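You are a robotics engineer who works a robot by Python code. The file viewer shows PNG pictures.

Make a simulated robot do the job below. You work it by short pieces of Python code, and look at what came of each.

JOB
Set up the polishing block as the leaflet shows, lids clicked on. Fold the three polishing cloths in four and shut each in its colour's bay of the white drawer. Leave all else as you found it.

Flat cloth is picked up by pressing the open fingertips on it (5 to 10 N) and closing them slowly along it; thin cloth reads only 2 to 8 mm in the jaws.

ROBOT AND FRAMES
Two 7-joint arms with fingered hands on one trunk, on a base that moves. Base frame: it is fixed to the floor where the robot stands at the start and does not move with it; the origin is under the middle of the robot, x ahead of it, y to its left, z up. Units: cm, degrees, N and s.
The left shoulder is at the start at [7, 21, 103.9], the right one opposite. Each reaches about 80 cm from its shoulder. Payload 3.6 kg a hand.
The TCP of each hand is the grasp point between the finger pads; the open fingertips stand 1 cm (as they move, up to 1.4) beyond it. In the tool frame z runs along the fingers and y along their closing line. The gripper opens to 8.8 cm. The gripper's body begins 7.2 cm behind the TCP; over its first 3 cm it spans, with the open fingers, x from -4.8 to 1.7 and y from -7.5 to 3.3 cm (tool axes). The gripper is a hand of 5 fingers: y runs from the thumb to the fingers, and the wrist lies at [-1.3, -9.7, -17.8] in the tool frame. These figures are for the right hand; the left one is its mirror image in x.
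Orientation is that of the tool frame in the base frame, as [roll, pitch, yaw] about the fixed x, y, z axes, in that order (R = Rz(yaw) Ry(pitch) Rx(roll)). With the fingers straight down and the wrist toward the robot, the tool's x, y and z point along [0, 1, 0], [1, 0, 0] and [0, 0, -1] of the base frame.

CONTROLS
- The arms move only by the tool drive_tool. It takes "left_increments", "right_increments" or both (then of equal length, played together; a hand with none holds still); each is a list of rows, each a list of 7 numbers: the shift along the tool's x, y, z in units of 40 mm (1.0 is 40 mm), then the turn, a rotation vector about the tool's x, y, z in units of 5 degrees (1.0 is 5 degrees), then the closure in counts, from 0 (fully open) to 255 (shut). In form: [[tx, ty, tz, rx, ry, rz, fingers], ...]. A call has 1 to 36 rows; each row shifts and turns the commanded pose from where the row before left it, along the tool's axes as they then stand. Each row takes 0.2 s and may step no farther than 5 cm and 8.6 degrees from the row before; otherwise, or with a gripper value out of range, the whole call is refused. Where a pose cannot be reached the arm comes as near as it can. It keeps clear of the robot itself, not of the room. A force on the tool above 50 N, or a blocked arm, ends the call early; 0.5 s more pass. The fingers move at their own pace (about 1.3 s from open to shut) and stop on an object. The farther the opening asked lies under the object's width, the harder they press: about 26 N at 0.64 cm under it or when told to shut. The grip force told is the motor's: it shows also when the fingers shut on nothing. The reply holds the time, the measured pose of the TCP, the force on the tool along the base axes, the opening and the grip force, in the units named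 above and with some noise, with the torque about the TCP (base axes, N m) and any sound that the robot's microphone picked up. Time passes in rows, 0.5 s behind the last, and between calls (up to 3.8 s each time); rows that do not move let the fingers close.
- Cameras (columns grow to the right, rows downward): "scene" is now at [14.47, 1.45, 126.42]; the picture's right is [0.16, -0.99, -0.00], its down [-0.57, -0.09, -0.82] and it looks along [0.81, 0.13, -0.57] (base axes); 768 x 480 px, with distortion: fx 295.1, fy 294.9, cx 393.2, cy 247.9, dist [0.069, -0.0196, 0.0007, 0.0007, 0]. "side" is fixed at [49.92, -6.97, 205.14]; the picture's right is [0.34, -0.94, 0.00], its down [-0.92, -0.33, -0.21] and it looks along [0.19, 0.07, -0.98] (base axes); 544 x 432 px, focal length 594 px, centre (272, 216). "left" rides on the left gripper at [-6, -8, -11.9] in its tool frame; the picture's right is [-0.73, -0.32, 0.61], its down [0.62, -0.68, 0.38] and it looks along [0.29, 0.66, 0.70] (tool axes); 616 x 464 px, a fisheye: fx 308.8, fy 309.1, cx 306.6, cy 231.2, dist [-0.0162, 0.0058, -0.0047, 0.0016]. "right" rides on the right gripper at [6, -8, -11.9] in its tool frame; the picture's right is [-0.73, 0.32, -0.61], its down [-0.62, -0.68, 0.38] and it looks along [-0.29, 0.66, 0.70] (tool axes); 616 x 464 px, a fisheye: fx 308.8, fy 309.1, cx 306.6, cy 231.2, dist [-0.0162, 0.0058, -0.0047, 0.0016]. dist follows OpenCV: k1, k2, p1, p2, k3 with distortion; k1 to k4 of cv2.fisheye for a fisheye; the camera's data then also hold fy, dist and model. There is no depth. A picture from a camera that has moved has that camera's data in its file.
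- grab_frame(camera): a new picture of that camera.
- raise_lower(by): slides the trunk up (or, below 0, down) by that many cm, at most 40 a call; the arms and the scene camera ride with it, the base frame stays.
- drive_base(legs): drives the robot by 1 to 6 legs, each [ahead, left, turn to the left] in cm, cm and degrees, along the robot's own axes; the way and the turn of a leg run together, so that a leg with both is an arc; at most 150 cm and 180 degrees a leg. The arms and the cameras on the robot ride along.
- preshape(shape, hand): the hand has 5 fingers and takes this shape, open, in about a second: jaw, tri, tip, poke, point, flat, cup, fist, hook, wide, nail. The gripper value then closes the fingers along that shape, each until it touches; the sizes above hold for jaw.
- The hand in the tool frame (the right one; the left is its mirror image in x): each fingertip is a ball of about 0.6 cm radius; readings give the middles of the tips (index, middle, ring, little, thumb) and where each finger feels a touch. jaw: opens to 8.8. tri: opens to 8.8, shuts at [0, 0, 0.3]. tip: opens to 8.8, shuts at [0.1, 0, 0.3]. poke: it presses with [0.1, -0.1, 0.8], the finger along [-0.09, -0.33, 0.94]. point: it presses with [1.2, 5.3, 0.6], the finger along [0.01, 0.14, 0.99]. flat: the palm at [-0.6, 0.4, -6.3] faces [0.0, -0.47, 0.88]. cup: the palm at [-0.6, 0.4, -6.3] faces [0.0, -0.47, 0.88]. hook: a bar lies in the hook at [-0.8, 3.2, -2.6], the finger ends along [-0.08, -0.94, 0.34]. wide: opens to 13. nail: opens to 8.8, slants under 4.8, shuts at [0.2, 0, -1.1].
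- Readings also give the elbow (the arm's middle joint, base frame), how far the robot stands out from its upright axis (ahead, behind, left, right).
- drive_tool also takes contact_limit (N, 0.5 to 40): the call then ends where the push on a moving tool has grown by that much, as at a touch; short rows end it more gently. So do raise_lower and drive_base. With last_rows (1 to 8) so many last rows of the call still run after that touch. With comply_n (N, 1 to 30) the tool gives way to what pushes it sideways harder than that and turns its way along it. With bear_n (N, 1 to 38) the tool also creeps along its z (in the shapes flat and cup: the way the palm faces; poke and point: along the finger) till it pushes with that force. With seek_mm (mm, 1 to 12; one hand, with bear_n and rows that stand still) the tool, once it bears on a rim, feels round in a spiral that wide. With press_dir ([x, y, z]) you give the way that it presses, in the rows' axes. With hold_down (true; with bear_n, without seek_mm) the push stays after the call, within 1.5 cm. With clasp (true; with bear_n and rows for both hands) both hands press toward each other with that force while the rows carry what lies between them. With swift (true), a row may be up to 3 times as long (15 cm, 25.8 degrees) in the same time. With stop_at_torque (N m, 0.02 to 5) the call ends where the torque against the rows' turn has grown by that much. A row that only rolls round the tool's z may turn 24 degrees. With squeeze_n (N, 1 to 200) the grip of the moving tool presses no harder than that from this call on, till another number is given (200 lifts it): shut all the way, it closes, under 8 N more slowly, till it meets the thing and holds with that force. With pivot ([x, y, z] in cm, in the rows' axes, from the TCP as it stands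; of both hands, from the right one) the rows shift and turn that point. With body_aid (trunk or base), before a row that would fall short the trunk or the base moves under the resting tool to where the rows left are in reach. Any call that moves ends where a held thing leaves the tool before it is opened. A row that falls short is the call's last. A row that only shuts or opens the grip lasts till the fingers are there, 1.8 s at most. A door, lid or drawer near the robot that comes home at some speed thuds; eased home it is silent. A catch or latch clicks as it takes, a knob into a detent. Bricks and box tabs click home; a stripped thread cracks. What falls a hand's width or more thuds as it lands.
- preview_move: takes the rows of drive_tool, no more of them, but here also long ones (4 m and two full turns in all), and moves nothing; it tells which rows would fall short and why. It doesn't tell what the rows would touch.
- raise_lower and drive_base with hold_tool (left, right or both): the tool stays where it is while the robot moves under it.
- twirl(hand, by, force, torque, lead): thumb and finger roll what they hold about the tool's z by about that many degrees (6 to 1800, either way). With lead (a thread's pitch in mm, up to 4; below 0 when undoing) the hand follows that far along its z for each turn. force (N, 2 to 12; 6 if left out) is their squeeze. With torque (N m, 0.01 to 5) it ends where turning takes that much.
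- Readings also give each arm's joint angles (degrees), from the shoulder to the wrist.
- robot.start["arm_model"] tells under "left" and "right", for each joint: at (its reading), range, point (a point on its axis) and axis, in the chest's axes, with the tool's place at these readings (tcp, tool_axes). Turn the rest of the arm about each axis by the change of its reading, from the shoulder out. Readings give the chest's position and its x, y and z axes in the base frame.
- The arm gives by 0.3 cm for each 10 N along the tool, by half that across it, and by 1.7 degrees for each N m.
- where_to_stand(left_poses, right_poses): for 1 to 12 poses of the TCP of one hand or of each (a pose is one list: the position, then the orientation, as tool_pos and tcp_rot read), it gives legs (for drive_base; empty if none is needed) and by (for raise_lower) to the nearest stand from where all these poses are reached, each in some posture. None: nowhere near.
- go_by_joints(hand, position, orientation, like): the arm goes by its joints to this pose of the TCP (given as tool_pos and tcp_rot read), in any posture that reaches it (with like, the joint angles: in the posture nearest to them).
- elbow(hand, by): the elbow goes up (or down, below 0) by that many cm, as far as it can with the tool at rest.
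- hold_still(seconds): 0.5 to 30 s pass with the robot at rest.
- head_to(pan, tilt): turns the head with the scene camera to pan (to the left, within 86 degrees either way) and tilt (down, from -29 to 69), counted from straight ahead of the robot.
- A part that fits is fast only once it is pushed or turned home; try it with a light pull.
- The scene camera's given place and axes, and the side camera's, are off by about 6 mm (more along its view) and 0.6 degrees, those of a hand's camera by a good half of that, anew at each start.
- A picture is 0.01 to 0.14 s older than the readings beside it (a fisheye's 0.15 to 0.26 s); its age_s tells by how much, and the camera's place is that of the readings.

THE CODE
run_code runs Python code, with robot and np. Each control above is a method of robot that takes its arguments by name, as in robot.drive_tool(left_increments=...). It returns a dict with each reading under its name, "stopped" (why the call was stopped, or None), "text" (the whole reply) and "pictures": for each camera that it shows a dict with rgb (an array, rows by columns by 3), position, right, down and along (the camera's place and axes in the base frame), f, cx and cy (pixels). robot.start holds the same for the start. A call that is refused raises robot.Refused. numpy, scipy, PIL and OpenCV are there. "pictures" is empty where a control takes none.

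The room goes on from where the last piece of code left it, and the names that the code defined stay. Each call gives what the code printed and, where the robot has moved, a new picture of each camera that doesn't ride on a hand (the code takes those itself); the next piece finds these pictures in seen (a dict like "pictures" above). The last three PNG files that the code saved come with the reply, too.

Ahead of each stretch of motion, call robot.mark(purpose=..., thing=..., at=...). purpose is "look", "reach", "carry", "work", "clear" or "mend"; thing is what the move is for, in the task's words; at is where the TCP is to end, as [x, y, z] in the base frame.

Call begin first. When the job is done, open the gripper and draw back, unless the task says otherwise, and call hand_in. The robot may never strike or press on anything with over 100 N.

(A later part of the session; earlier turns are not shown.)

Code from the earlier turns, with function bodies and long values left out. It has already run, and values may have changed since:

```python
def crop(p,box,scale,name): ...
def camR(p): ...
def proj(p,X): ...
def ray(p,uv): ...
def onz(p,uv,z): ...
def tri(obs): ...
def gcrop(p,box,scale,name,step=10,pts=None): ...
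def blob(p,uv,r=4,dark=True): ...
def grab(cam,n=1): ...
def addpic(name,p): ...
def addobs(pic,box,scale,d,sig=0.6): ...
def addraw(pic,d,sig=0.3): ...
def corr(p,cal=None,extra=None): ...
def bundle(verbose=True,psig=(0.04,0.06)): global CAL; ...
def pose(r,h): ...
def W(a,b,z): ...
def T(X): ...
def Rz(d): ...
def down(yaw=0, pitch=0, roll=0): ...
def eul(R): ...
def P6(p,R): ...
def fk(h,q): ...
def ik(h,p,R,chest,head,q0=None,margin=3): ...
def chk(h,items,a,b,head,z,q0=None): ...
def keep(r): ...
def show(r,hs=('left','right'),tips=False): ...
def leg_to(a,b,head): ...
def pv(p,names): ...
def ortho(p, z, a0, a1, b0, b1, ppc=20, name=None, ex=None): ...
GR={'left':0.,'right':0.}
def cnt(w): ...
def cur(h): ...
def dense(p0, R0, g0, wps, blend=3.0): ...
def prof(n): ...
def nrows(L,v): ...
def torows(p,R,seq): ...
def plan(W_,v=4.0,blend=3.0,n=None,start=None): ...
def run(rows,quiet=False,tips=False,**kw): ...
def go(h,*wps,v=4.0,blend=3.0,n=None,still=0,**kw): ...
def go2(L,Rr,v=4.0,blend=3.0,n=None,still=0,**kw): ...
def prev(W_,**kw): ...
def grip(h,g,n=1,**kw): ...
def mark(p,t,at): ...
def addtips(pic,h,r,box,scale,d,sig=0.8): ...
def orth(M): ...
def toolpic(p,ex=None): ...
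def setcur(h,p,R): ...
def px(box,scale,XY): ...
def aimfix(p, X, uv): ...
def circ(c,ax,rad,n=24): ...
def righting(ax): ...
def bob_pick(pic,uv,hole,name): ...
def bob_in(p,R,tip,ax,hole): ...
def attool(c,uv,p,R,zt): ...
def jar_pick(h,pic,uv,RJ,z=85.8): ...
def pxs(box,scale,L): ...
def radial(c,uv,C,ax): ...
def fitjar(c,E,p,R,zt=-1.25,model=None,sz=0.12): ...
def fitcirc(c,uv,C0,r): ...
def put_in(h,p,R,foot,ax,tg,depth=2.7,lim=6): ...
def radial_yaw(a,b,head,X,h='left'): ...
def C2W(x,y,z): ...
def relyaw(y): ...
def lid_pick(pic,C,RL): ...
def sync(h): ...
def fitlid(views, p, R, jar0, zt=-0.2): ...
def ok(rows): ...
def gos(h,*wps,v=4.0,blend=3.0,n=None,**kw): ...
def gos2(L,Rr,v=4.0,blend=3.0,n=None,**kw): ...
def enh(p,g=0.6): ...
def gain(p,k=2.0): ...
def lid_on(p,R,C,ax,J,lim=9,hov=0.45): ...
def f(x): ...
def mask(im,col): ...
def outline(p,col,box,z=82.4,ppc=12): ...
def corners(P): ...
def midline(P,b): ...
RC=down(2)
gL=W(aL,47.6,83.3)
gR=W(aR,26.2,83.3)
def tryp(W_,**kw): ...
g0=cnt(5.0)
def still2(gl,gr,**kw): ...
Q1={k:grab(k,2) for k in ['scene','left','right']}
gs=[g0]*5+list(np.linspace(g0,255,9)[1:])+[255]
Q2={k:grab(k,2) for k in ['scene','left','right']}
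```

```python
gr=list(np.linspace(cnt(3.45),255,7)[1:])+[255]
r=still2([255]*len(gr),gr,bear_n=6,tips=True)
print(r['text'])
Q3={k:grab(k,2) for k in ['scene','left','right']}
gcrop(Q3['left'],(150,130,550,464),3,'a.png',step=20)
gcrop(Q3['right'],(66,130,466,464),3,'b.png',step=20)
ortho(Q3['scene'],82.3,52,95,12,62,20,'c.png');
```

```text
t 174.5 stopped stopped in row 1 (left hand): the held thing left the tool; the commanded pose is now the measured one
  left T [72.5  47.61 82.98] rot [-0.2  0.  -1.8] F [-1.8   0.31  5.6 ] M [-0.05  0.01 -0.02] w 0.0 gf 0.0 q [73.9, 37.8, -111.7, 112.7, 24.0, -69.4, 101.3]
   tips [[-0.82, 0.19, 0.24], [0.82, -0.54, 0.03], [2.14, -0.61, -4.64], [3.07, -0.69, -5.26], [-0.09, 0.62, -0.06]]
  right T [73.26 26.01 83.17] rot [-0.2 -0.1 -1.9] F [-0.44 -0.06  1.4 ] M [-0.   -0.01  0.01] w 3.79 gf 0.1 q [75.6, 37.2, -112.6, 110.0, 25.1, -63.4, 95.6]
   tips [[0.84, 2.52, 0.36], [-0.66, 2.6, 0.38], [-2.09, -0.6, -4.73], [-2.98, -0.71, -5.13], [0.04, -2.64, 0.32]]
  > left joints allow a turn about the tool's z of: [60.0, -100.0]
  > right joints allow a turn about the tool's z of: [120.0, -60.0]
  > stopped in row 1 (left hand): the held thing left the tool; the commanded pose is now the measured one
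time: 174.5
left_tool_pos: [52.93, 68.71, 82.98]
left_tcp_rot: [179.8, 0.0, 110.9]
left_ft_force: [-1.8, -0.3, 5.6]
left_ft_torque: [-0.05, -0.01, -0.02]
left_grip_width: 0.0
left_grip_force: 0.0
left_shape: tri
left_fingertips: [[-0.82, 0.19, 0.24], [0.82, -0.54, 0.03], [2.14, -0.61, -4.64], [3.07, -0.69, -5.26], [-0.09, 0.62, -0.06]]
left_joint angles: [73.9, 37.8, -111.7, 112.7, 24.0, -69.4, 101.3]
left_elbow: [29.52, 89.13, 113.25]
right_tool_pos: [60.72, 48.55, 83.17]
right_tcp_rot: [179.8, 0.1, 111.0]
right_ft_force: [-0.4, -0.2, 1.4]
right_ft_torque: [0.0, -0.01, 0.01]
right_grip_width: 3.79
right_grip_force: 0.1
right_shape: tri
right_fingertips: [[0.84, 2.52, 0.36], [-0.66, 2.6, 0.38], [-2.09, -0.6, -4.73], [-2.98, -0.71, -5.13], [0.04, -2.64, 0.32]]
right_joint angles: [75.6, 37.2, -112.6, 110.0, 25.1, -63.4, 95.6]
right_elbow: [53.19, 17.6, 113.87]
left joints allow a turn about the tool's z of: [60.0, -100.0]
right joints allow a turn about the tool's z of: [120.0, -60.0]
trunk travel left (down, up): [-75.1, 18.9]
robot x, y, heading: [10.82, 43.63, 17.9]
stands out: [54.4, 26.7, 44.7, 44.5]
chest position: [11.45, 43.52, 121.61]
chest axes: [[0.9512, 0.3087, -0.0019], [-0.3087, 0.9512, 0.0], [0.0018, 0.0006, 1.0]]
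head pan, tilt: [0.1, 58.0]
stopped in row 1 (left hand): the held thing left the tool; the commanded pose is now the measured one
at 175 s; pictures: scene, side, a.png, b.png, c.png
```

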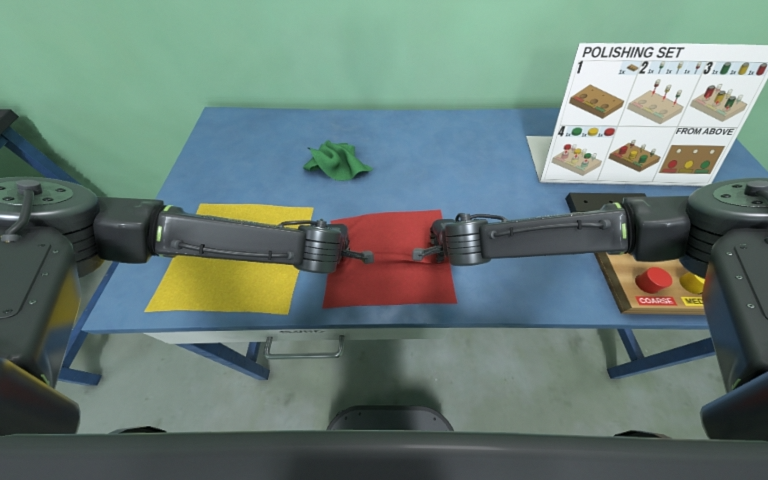

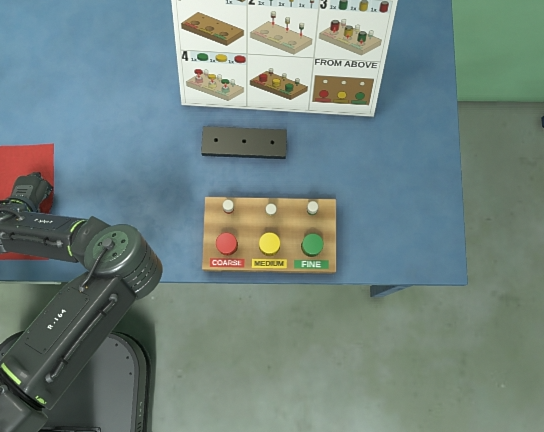

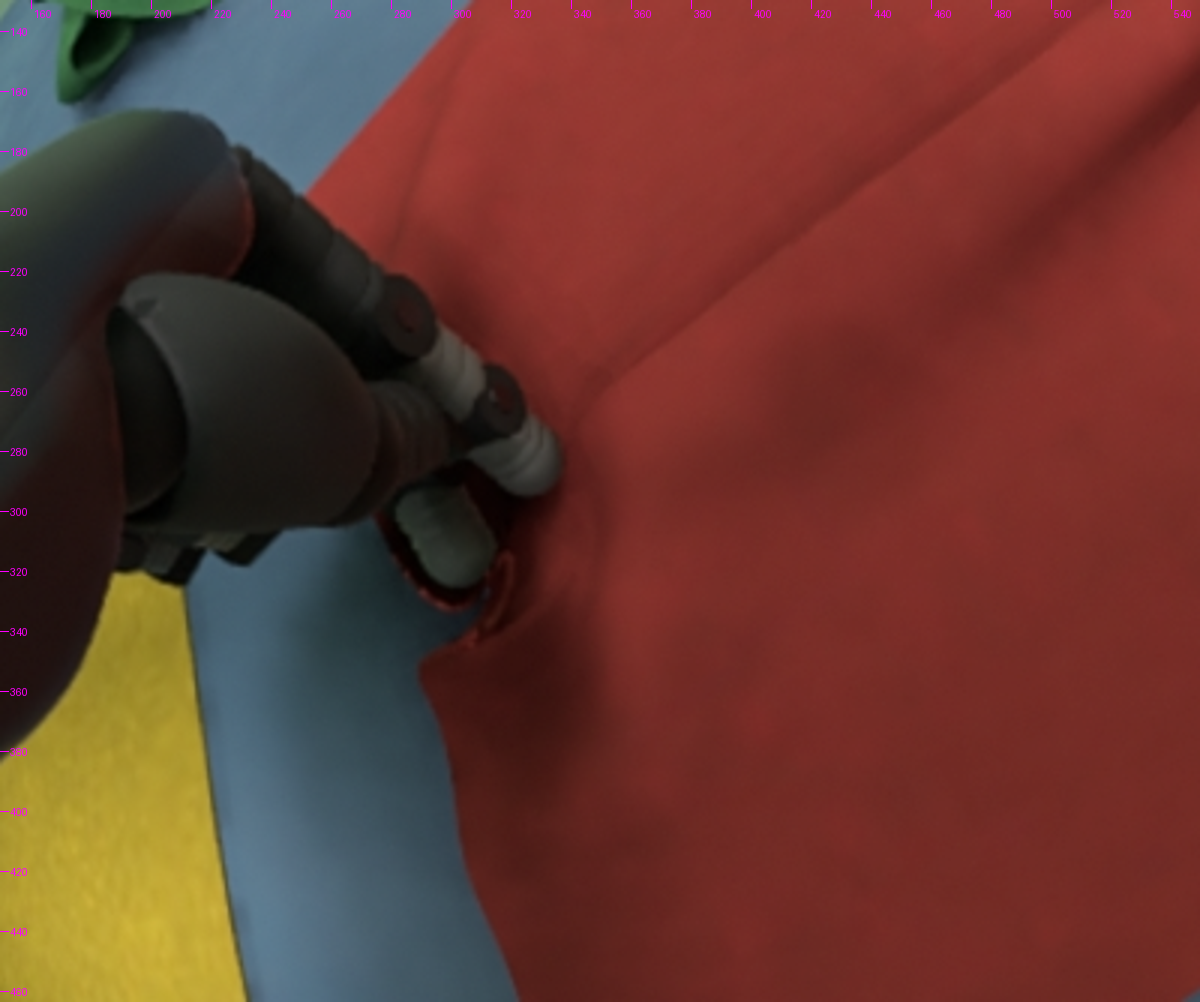

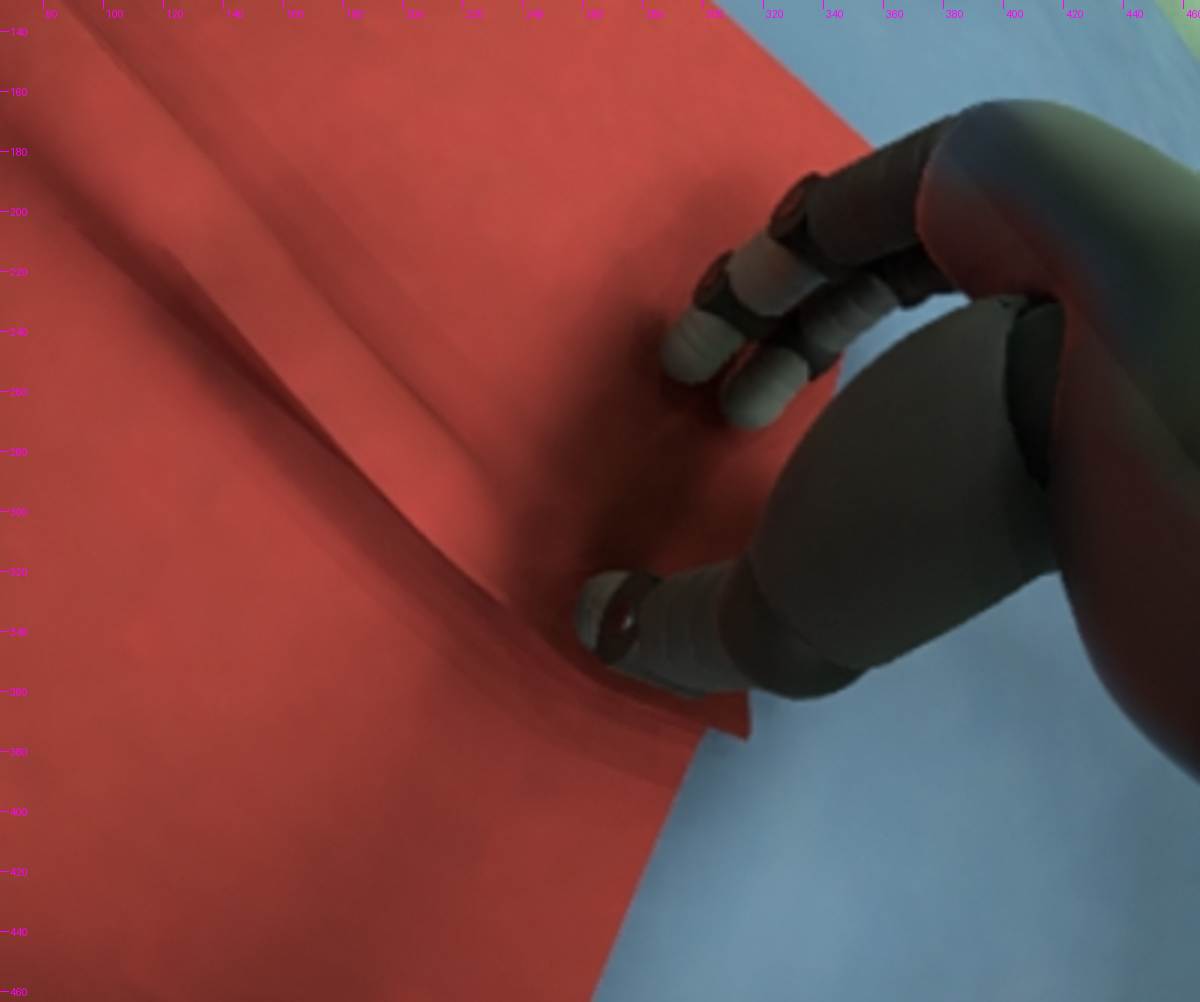

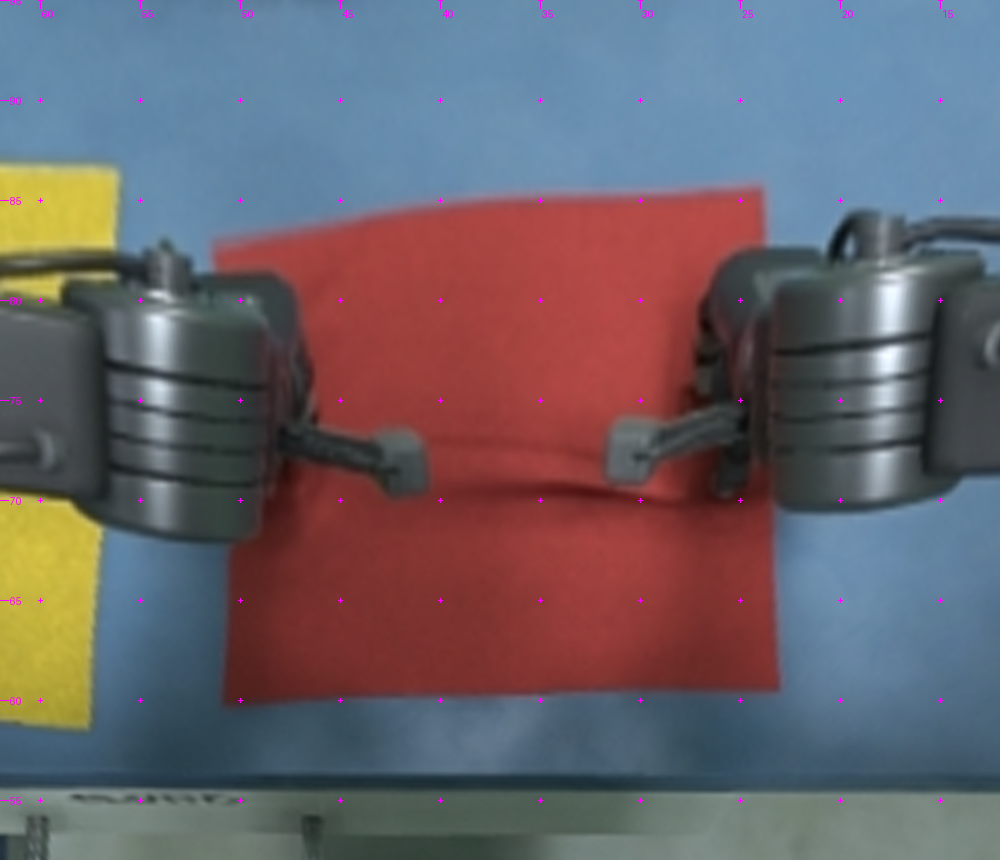

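```python
mark('mend','red cloth',(gL+gR)/2+[0,0,4])
GR['right']=cnt(3.8); GR['left']=255
sync('left'); sync('right')
r=go2([(cur('left')[0]+[0,0,3.5],None,None)],[(cur('right')[0]+[0,0,3.5],None,None)],v=1.5,tips=True)
Q4={k:grab(k,2) for k in ['scene','left','right']}
gcrop(Q4['left'],(150,60,616,464),2.5,'a.png',step=20)
gcrop(Q4['right'],(0,60,466,464),2.5,'b.png',step=20)
ortho(Q4['scene'],82.3,52,95,12,62,20,'c.png');
```

```text
t 176.7 stopped None
  left T [72.48 47.67 86.16] rot [-0.1  0.  -2. ] F [ 0.05 -0.76  0.3 ] M [ 0.    0.01 -0.01] w 0.0 gf 26.5 q [76.8, 39.6, -109.5, 117.0, 27.9, -72.4, 99.1]
   tips [[-0.82, 0.19, 0.24], [0.88, -0.79, -0.22], [2.13, -0.39, -5.4], [3.07, -0.43, -5.73], [-0.1, 1.07, -0.19]]
  right T [73.43 26.03 86.45] rot [-0.1  0.  -2. ] F [0.48 0.47 0.4 ] M [-0.   -0.01 -0.02] w 3.65 gf 0.1 q [78.9, 39.1, -110.5, 114.4, 29.2, -66.2, 93.3]
   tips [[0.71, 2.4, 0.39], [-0.76, 2.48, 0.35], [-2.09, -0.6, -4.73], [-2.98, -0.71, -5.13], [0.0, -2.59, 0.33]]
  > left joints allow a turn about the tool's z of: [60.0, -100.0]
  > right joints allow a turn about the tool's z of: [110.0, -50.0]
at 180 s; pictures: scene, side, a.png, b.png, c.png
```

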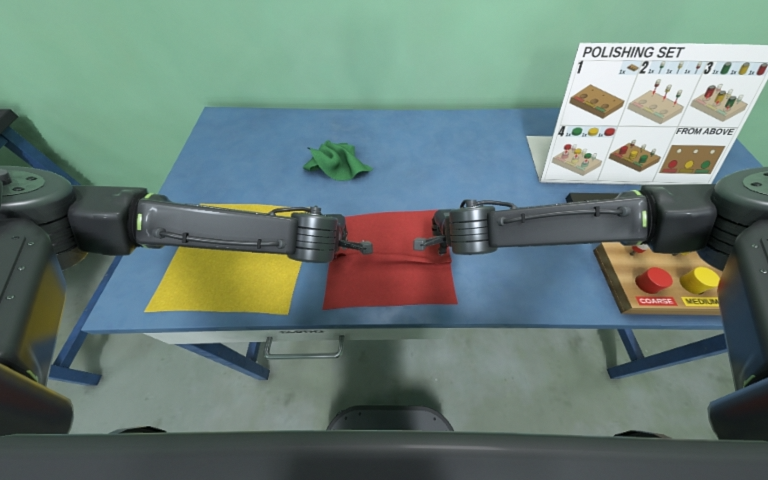

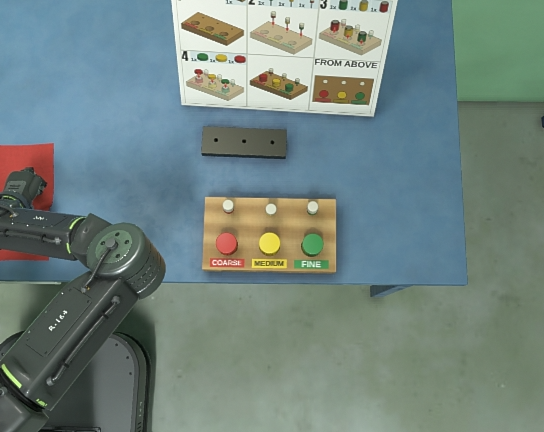

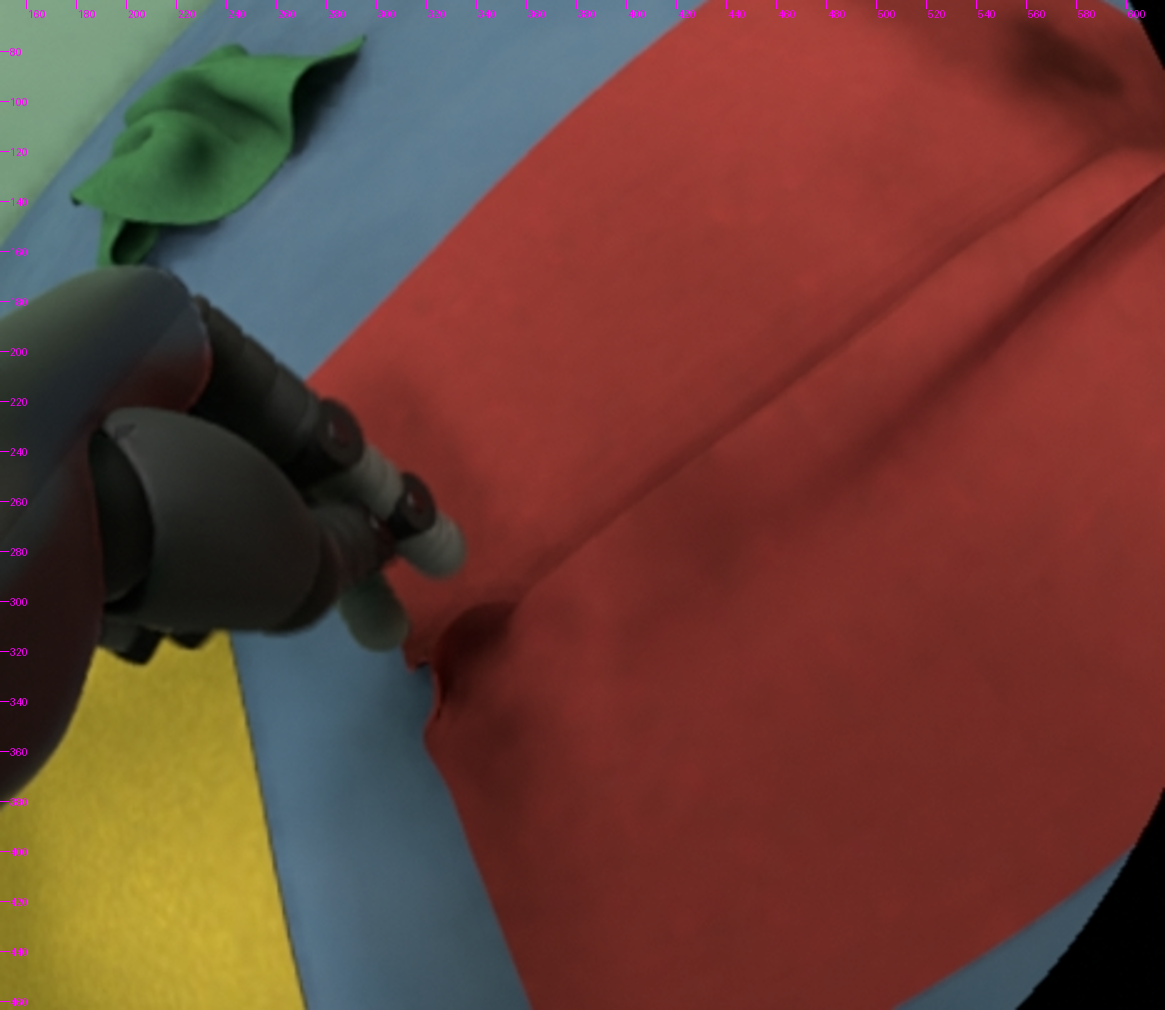

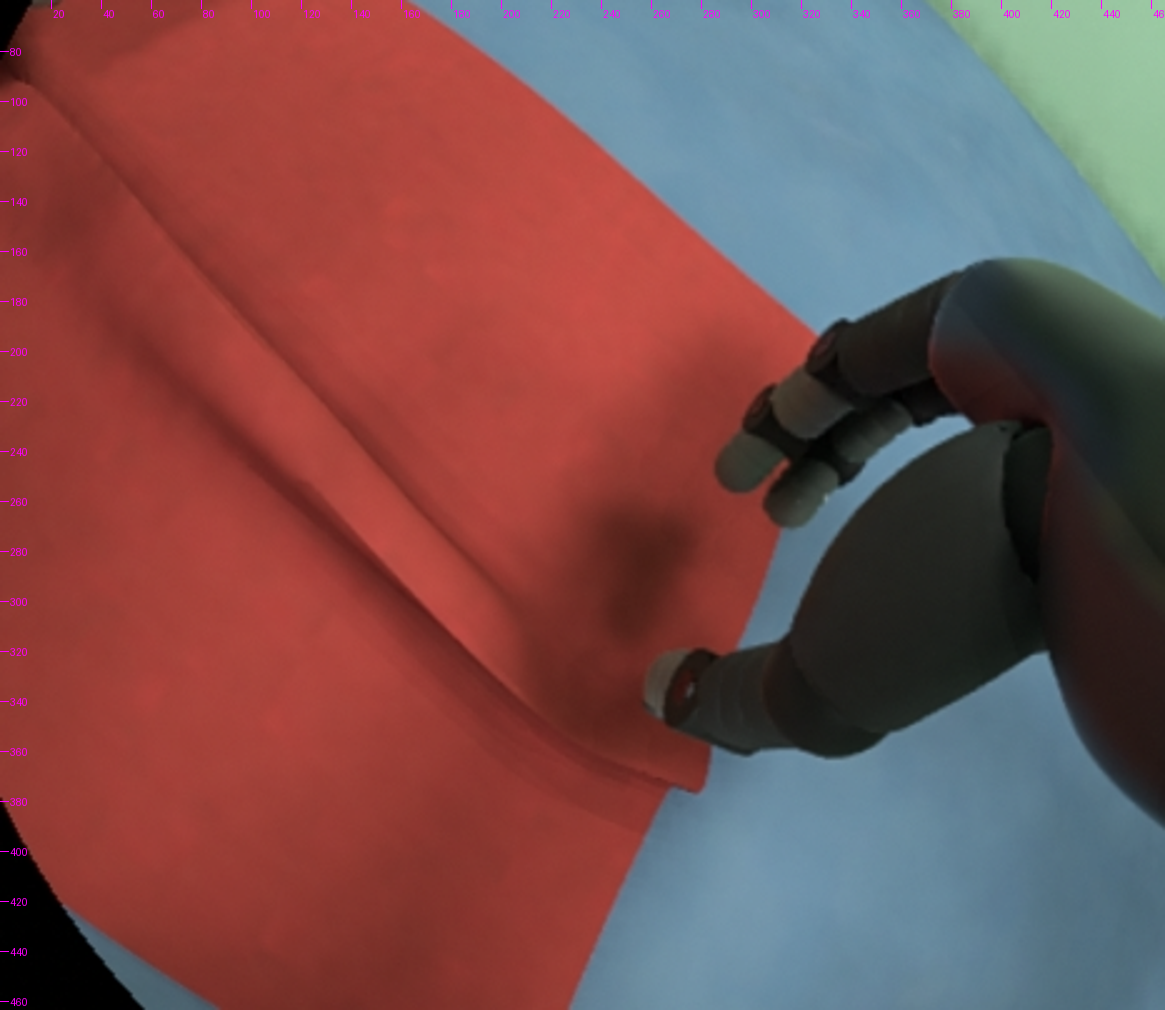

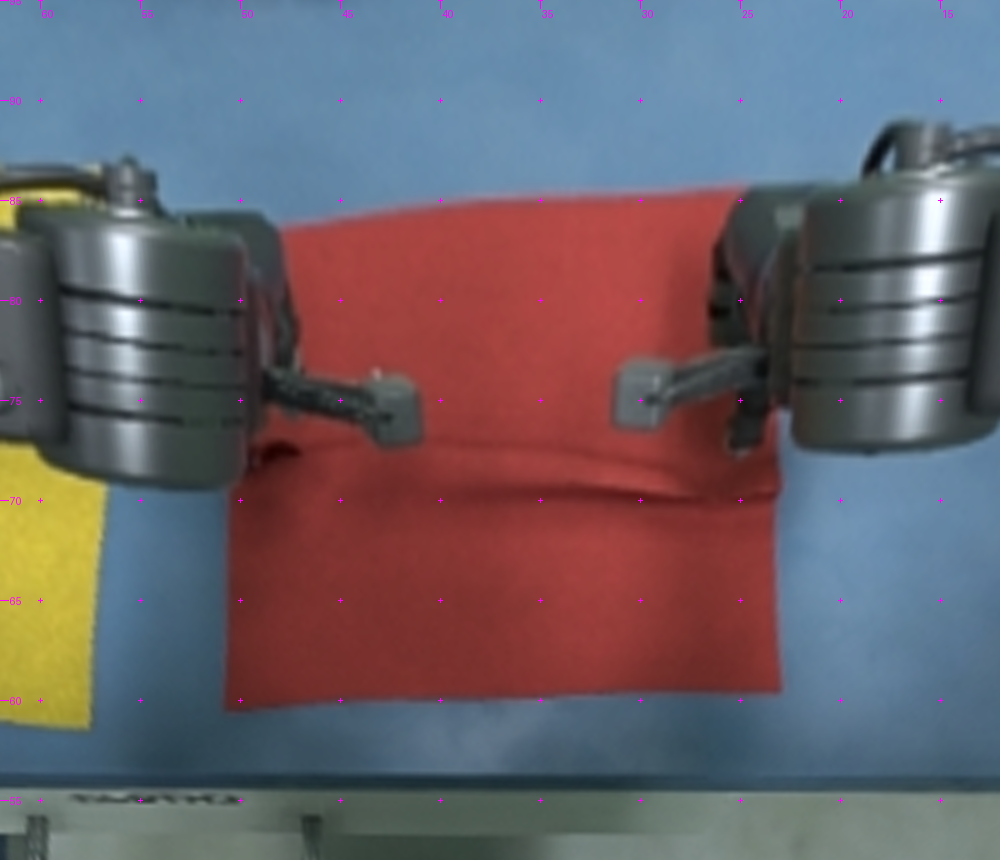

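```python
keep(robot.preshape(shape='jaw',hand='left')); keep(robot.preshape(shape='jaw',hand='right')); GR['left']=GR['right']=0
sync('left'); sync('right')
gL=W(71.65,47.3,83.35); gR=W(72.9,26.6,83.35)
mark('reach','red cloth',(gL+gR)/2)
r=go2([(gL+[0,0,1],RC,0),(gL,RC,0)],[(gR+[0,0,1],RC,0),(gR,RC,0)],v=1.5,quiet=True)
mark('work','red cloth',(gL+gR)/2)
r=still2([0]*5,[0]*5,bear_n=6,tips=True)
```

```text
t 188.1 stopped None
  left T [71.76 47.23 83.06] rot [-0.6  0.1 -2. ] F [-1.06  0.9   7.1 ] M [ 0.09 -0.25  0.04] w 8.08 gf 0.1 q [73.0, 37.3, -111.7, 113.6, 22.6, -71.0, 102.4]
   tips [[-0.48, 5.05, 0.2], [0.85, 5.07, 0.26], [2.34, 5.1, -0.03], [3.62, 4.53, -1.47], [0.0, -4.99, 0.12]]
  right T [72.9  26.54 82.84] rot [-0.8 -0.2 -1.9] F [-0.95  0.01  5.5 ] M [-0.01 -0.22 -0.02] w 8.12 gf 0.0 q [74.6, 36.4, -112.4, 110.4, 23.7, -64.6, 96.7]
   tips [[0.52, 4.78, 0.24], [-0.87, 5.06, 0.37], [-2.36, 4.96, -0.04], [-3.73, 4.79, -1.58], [0.07, -4.98, 0.09]]
  > left_mean force: [-0.56, 0.12, 2.98]
  > right_mean force: [-0.03, -0.05, 3.13]
  > left joints allow a turn about the tool's z of: [60.0, -100.0]
  > right joints allow a turn about the tool's z of: [110.0, -60.0]
at 188 s; pictures: scene, side
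```

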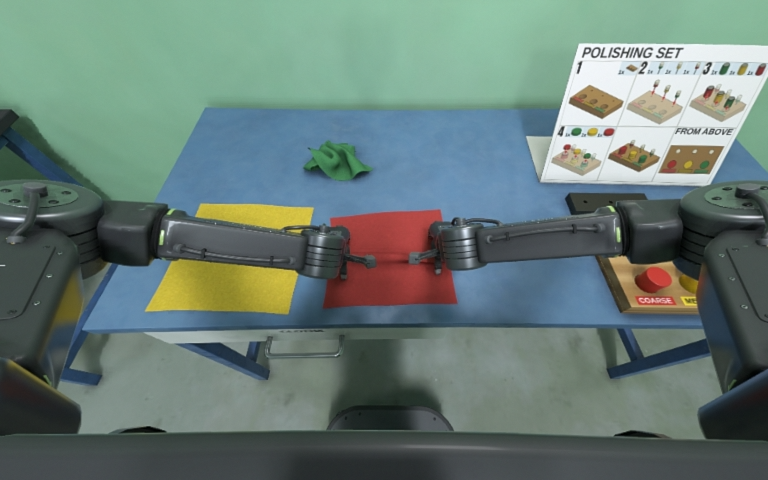

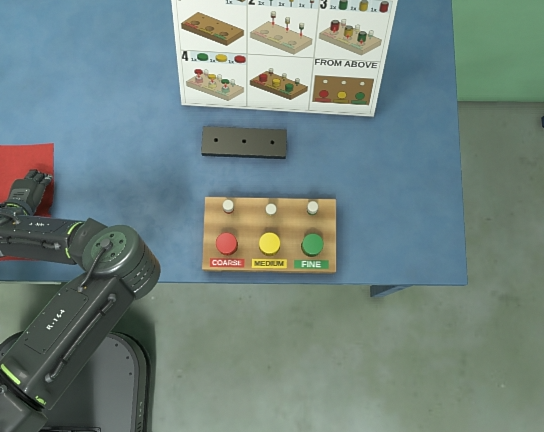

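```python
rows=[[0,0,0,-0.2,0,0,0.]]+[[0,0,0,0,0,0,0.]]*2
r=run({'left':rows,'right':rows},bear_n=7,tips=False)
gs=list(np.linspace(0,255,9)[1:])
r=still2(gs,gs,tips=True)
Q5={k:grab(k,2) for k in ['scene','left','right']}
gcrop(Q5['left'],(150,60,616,464),2.5,'a.png',step=20)
gcrop(Q5['right'],(0,60,466,464),2.5,'b.png',step=20)
ortho(Q5['scene'],82.3,52,95,12,62,20,'c.png');
```

```text
t 191.4 stopped None
  left T [71.82 47.23 83.09] rot [-1.3  0.1 -2.2] F [0.26 0.76 4.7 ] M [ 0.08 -0.17  0.03] w 8.02 gf 0.0 q [72.8, 37.3, -111.7, 113.8, 21.8, -71.5, 102.8]
  right T [73.04 26.59 82.93] rot [-1.4 -0.4 -1.9] F [-1.05 -0.59  6.1 ] M [-0.04 -0.26 -0.07] w 8.11 gf 0.0 q [74.4, 36.4, -112.4, 110.6, 22.8, -65.1, 97.2]
  > left_mean force: [-0.34, 0.53, 6.45]
  > right_mean force: [-0.43, -0.96, 6.69]
  > left joints allow a turn about the tool's z of: [70.0, -90.0]
  > right joints allow a turn about the tool's z of: [110.0, -60.0]
t 194.9 stopped None
  left T [71.92 47.01 83.14] rot [-1.3 -0.1 -2.2] F [ 1.39  0.05 11.7 ] M [-0.04 -0.06  0.05] w 0.5 gf 0.0 q [72.9, 37.3, -111.5, 113.8, 22.0, -71.4, 102.7]
   tips [[-0.48, 0.7, 0.53], [0.9, 0.72, 0.37], [2.25, 0.65, 0.18], [3.59, 0.61, -0.97], [0.16, -1.37, 0.35]]
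  right T [72.96 26.61 83.1 ] rot [-1.1 -0.2 -2. ] F [-0.35 -0.09  9.2 ] M [0.05 0.08 0.01] w 0.84 gf 0.1 q [74.5, 36.4, -112.2, 110.5, 23.4, -64.9, 96.8]
   tips [[0.54, 0.87, 0.41], [-0.9, 0.79, 0.27], [-2.32, 0.52, 0.17], [-3.54, 0.68, -1.01], [-0.08, -1.21, 0.19]]
  > left_mean force: [0.03, -0.13, 8.58]
  > right_mean force: [0.15, 0.07, 8.43]
  > left joints allow a turn about the tool's z of: [70.0, -90.0]
  > right joints allow a turn about the tool's z of: [110.0, -60.0]
at 196 s; pictures: scene, side, a.png, b.png, c.png
```

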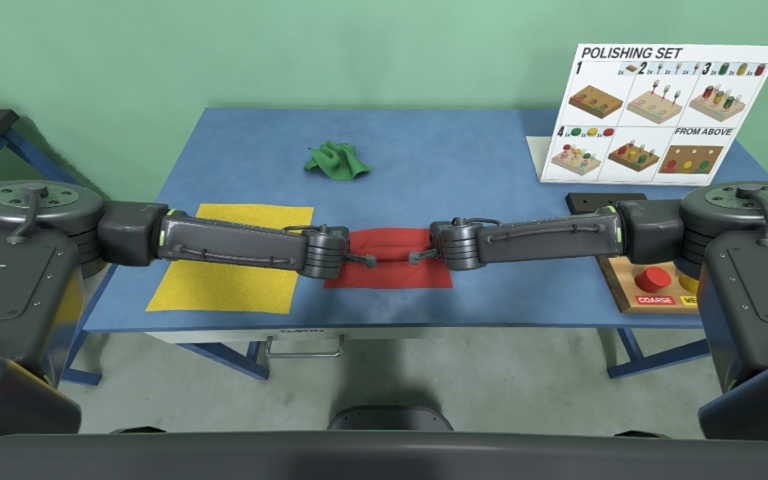

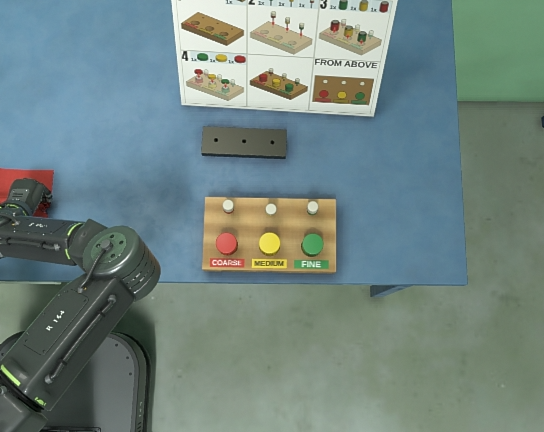

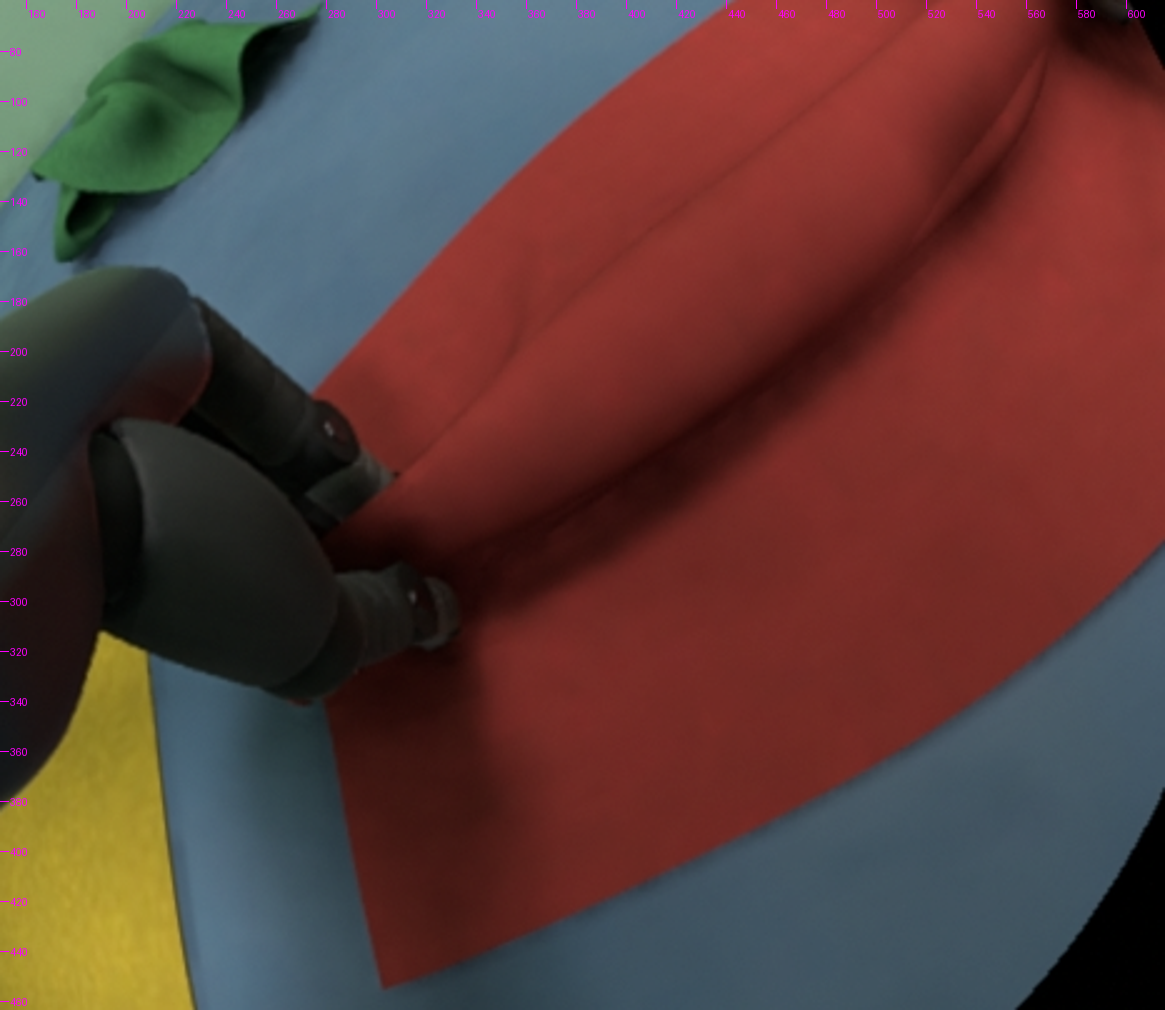

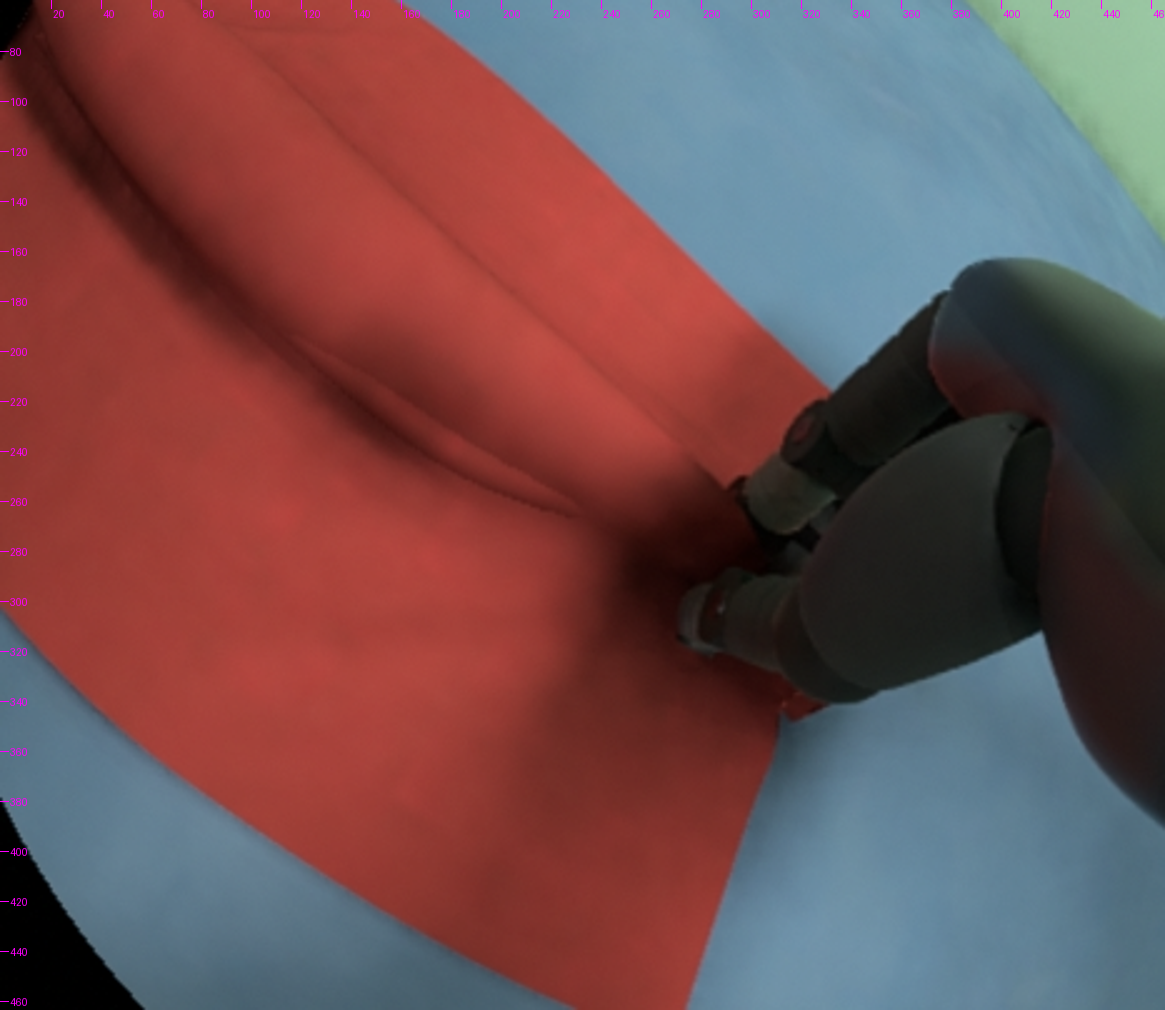

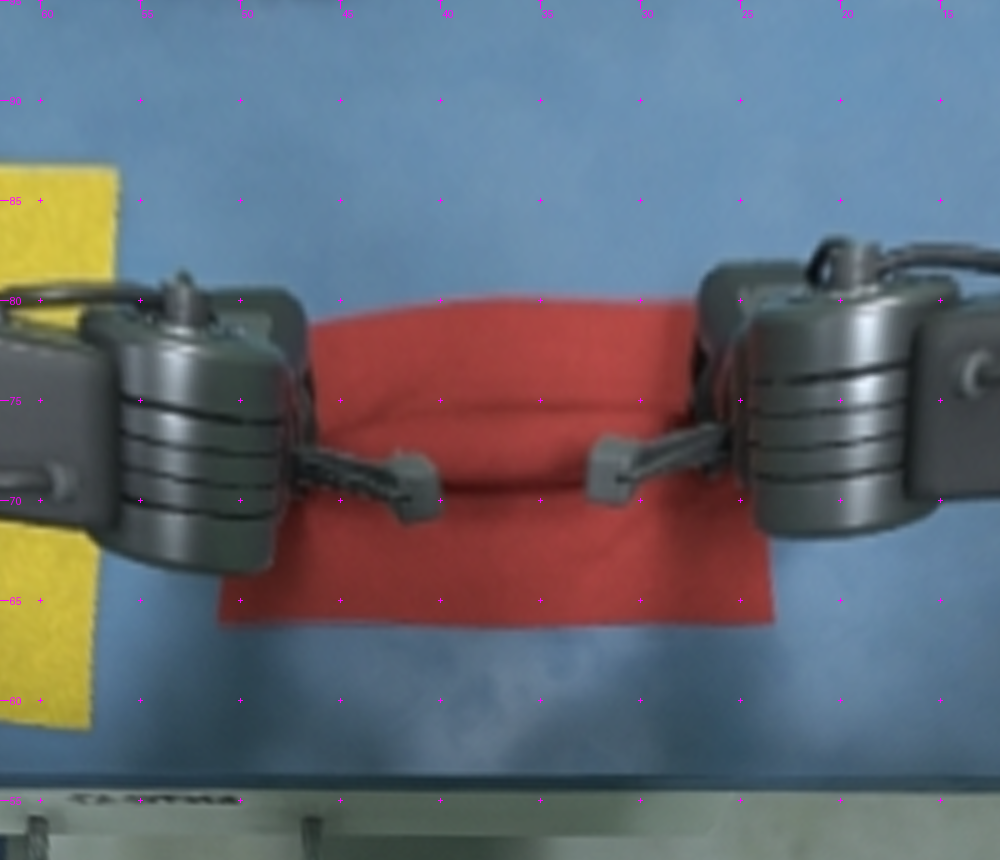

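```python
sync('left'); sync('right')
pL,RL_=cur('left'); pR,RR_=cur('right')
r=go2([(pL+[0,0,9.5]+W(0,0.3,0),None,255)],[(pR+[0,0,9.5]+W(-0.6,-0.3,0),None,255)],v=1.6,tips=True)
Q6={k:grab(k,2) for k in ['scene','left','right','side']}
gcrop(Q6['left'],(150,0,616,464),2.2,'a.png',step=20)
gcrop(Q6['right'],(0,0,466,464),2.2,'b.png',step=20)
gcrop(Q6['scene'],(290,170,490,320),5,'c.png',step=20)
```

```text
t 198.4 stopped None
  left T [71.76 47.33 92.13] rot [-1.   0.  -2.2] F [-0.02 -4.65 -0.7 ] M [-0.02  0.01  0.05] w 0.01 gf 26.1 q [89.5, 39.9, -114.0, 124.4, 35.5, -74.9, 102.8]
   tips [[-0.58, 0.28, 0.36], [0.75, 0.19, 0.31], [2.28, -0.13, 0.1], [3.61, -0.01, -1.01], [-0.02, -0.92, 0.32]]
  right T [72.27 26.36 92.11] rot [-1.2 -0.2 -2. ] F [-1.05  4.6  -0.2 ] M [-0.01 -0.03 -0.04] w 0.0 gf 26.1 q [84.9, 41.3, -108.3, 122.4, 34.6, -72.0, 92.9]
   tips [[0.58, 0.28, 0.31], [-0.91, 0.45, 0.4], [-2.28, -0.05, -0.01], [-3.6, 0.06, -0.9], [0.0, -1.01, 0.35]]
  > left joints allow a turn about the tool's z of: [60.0, -100.0]
  > right joints allow a turn about the tool's z of: [110.0, -50.0]
at 199 s; pictures: scene, side, a.png, b.png, c.png
```

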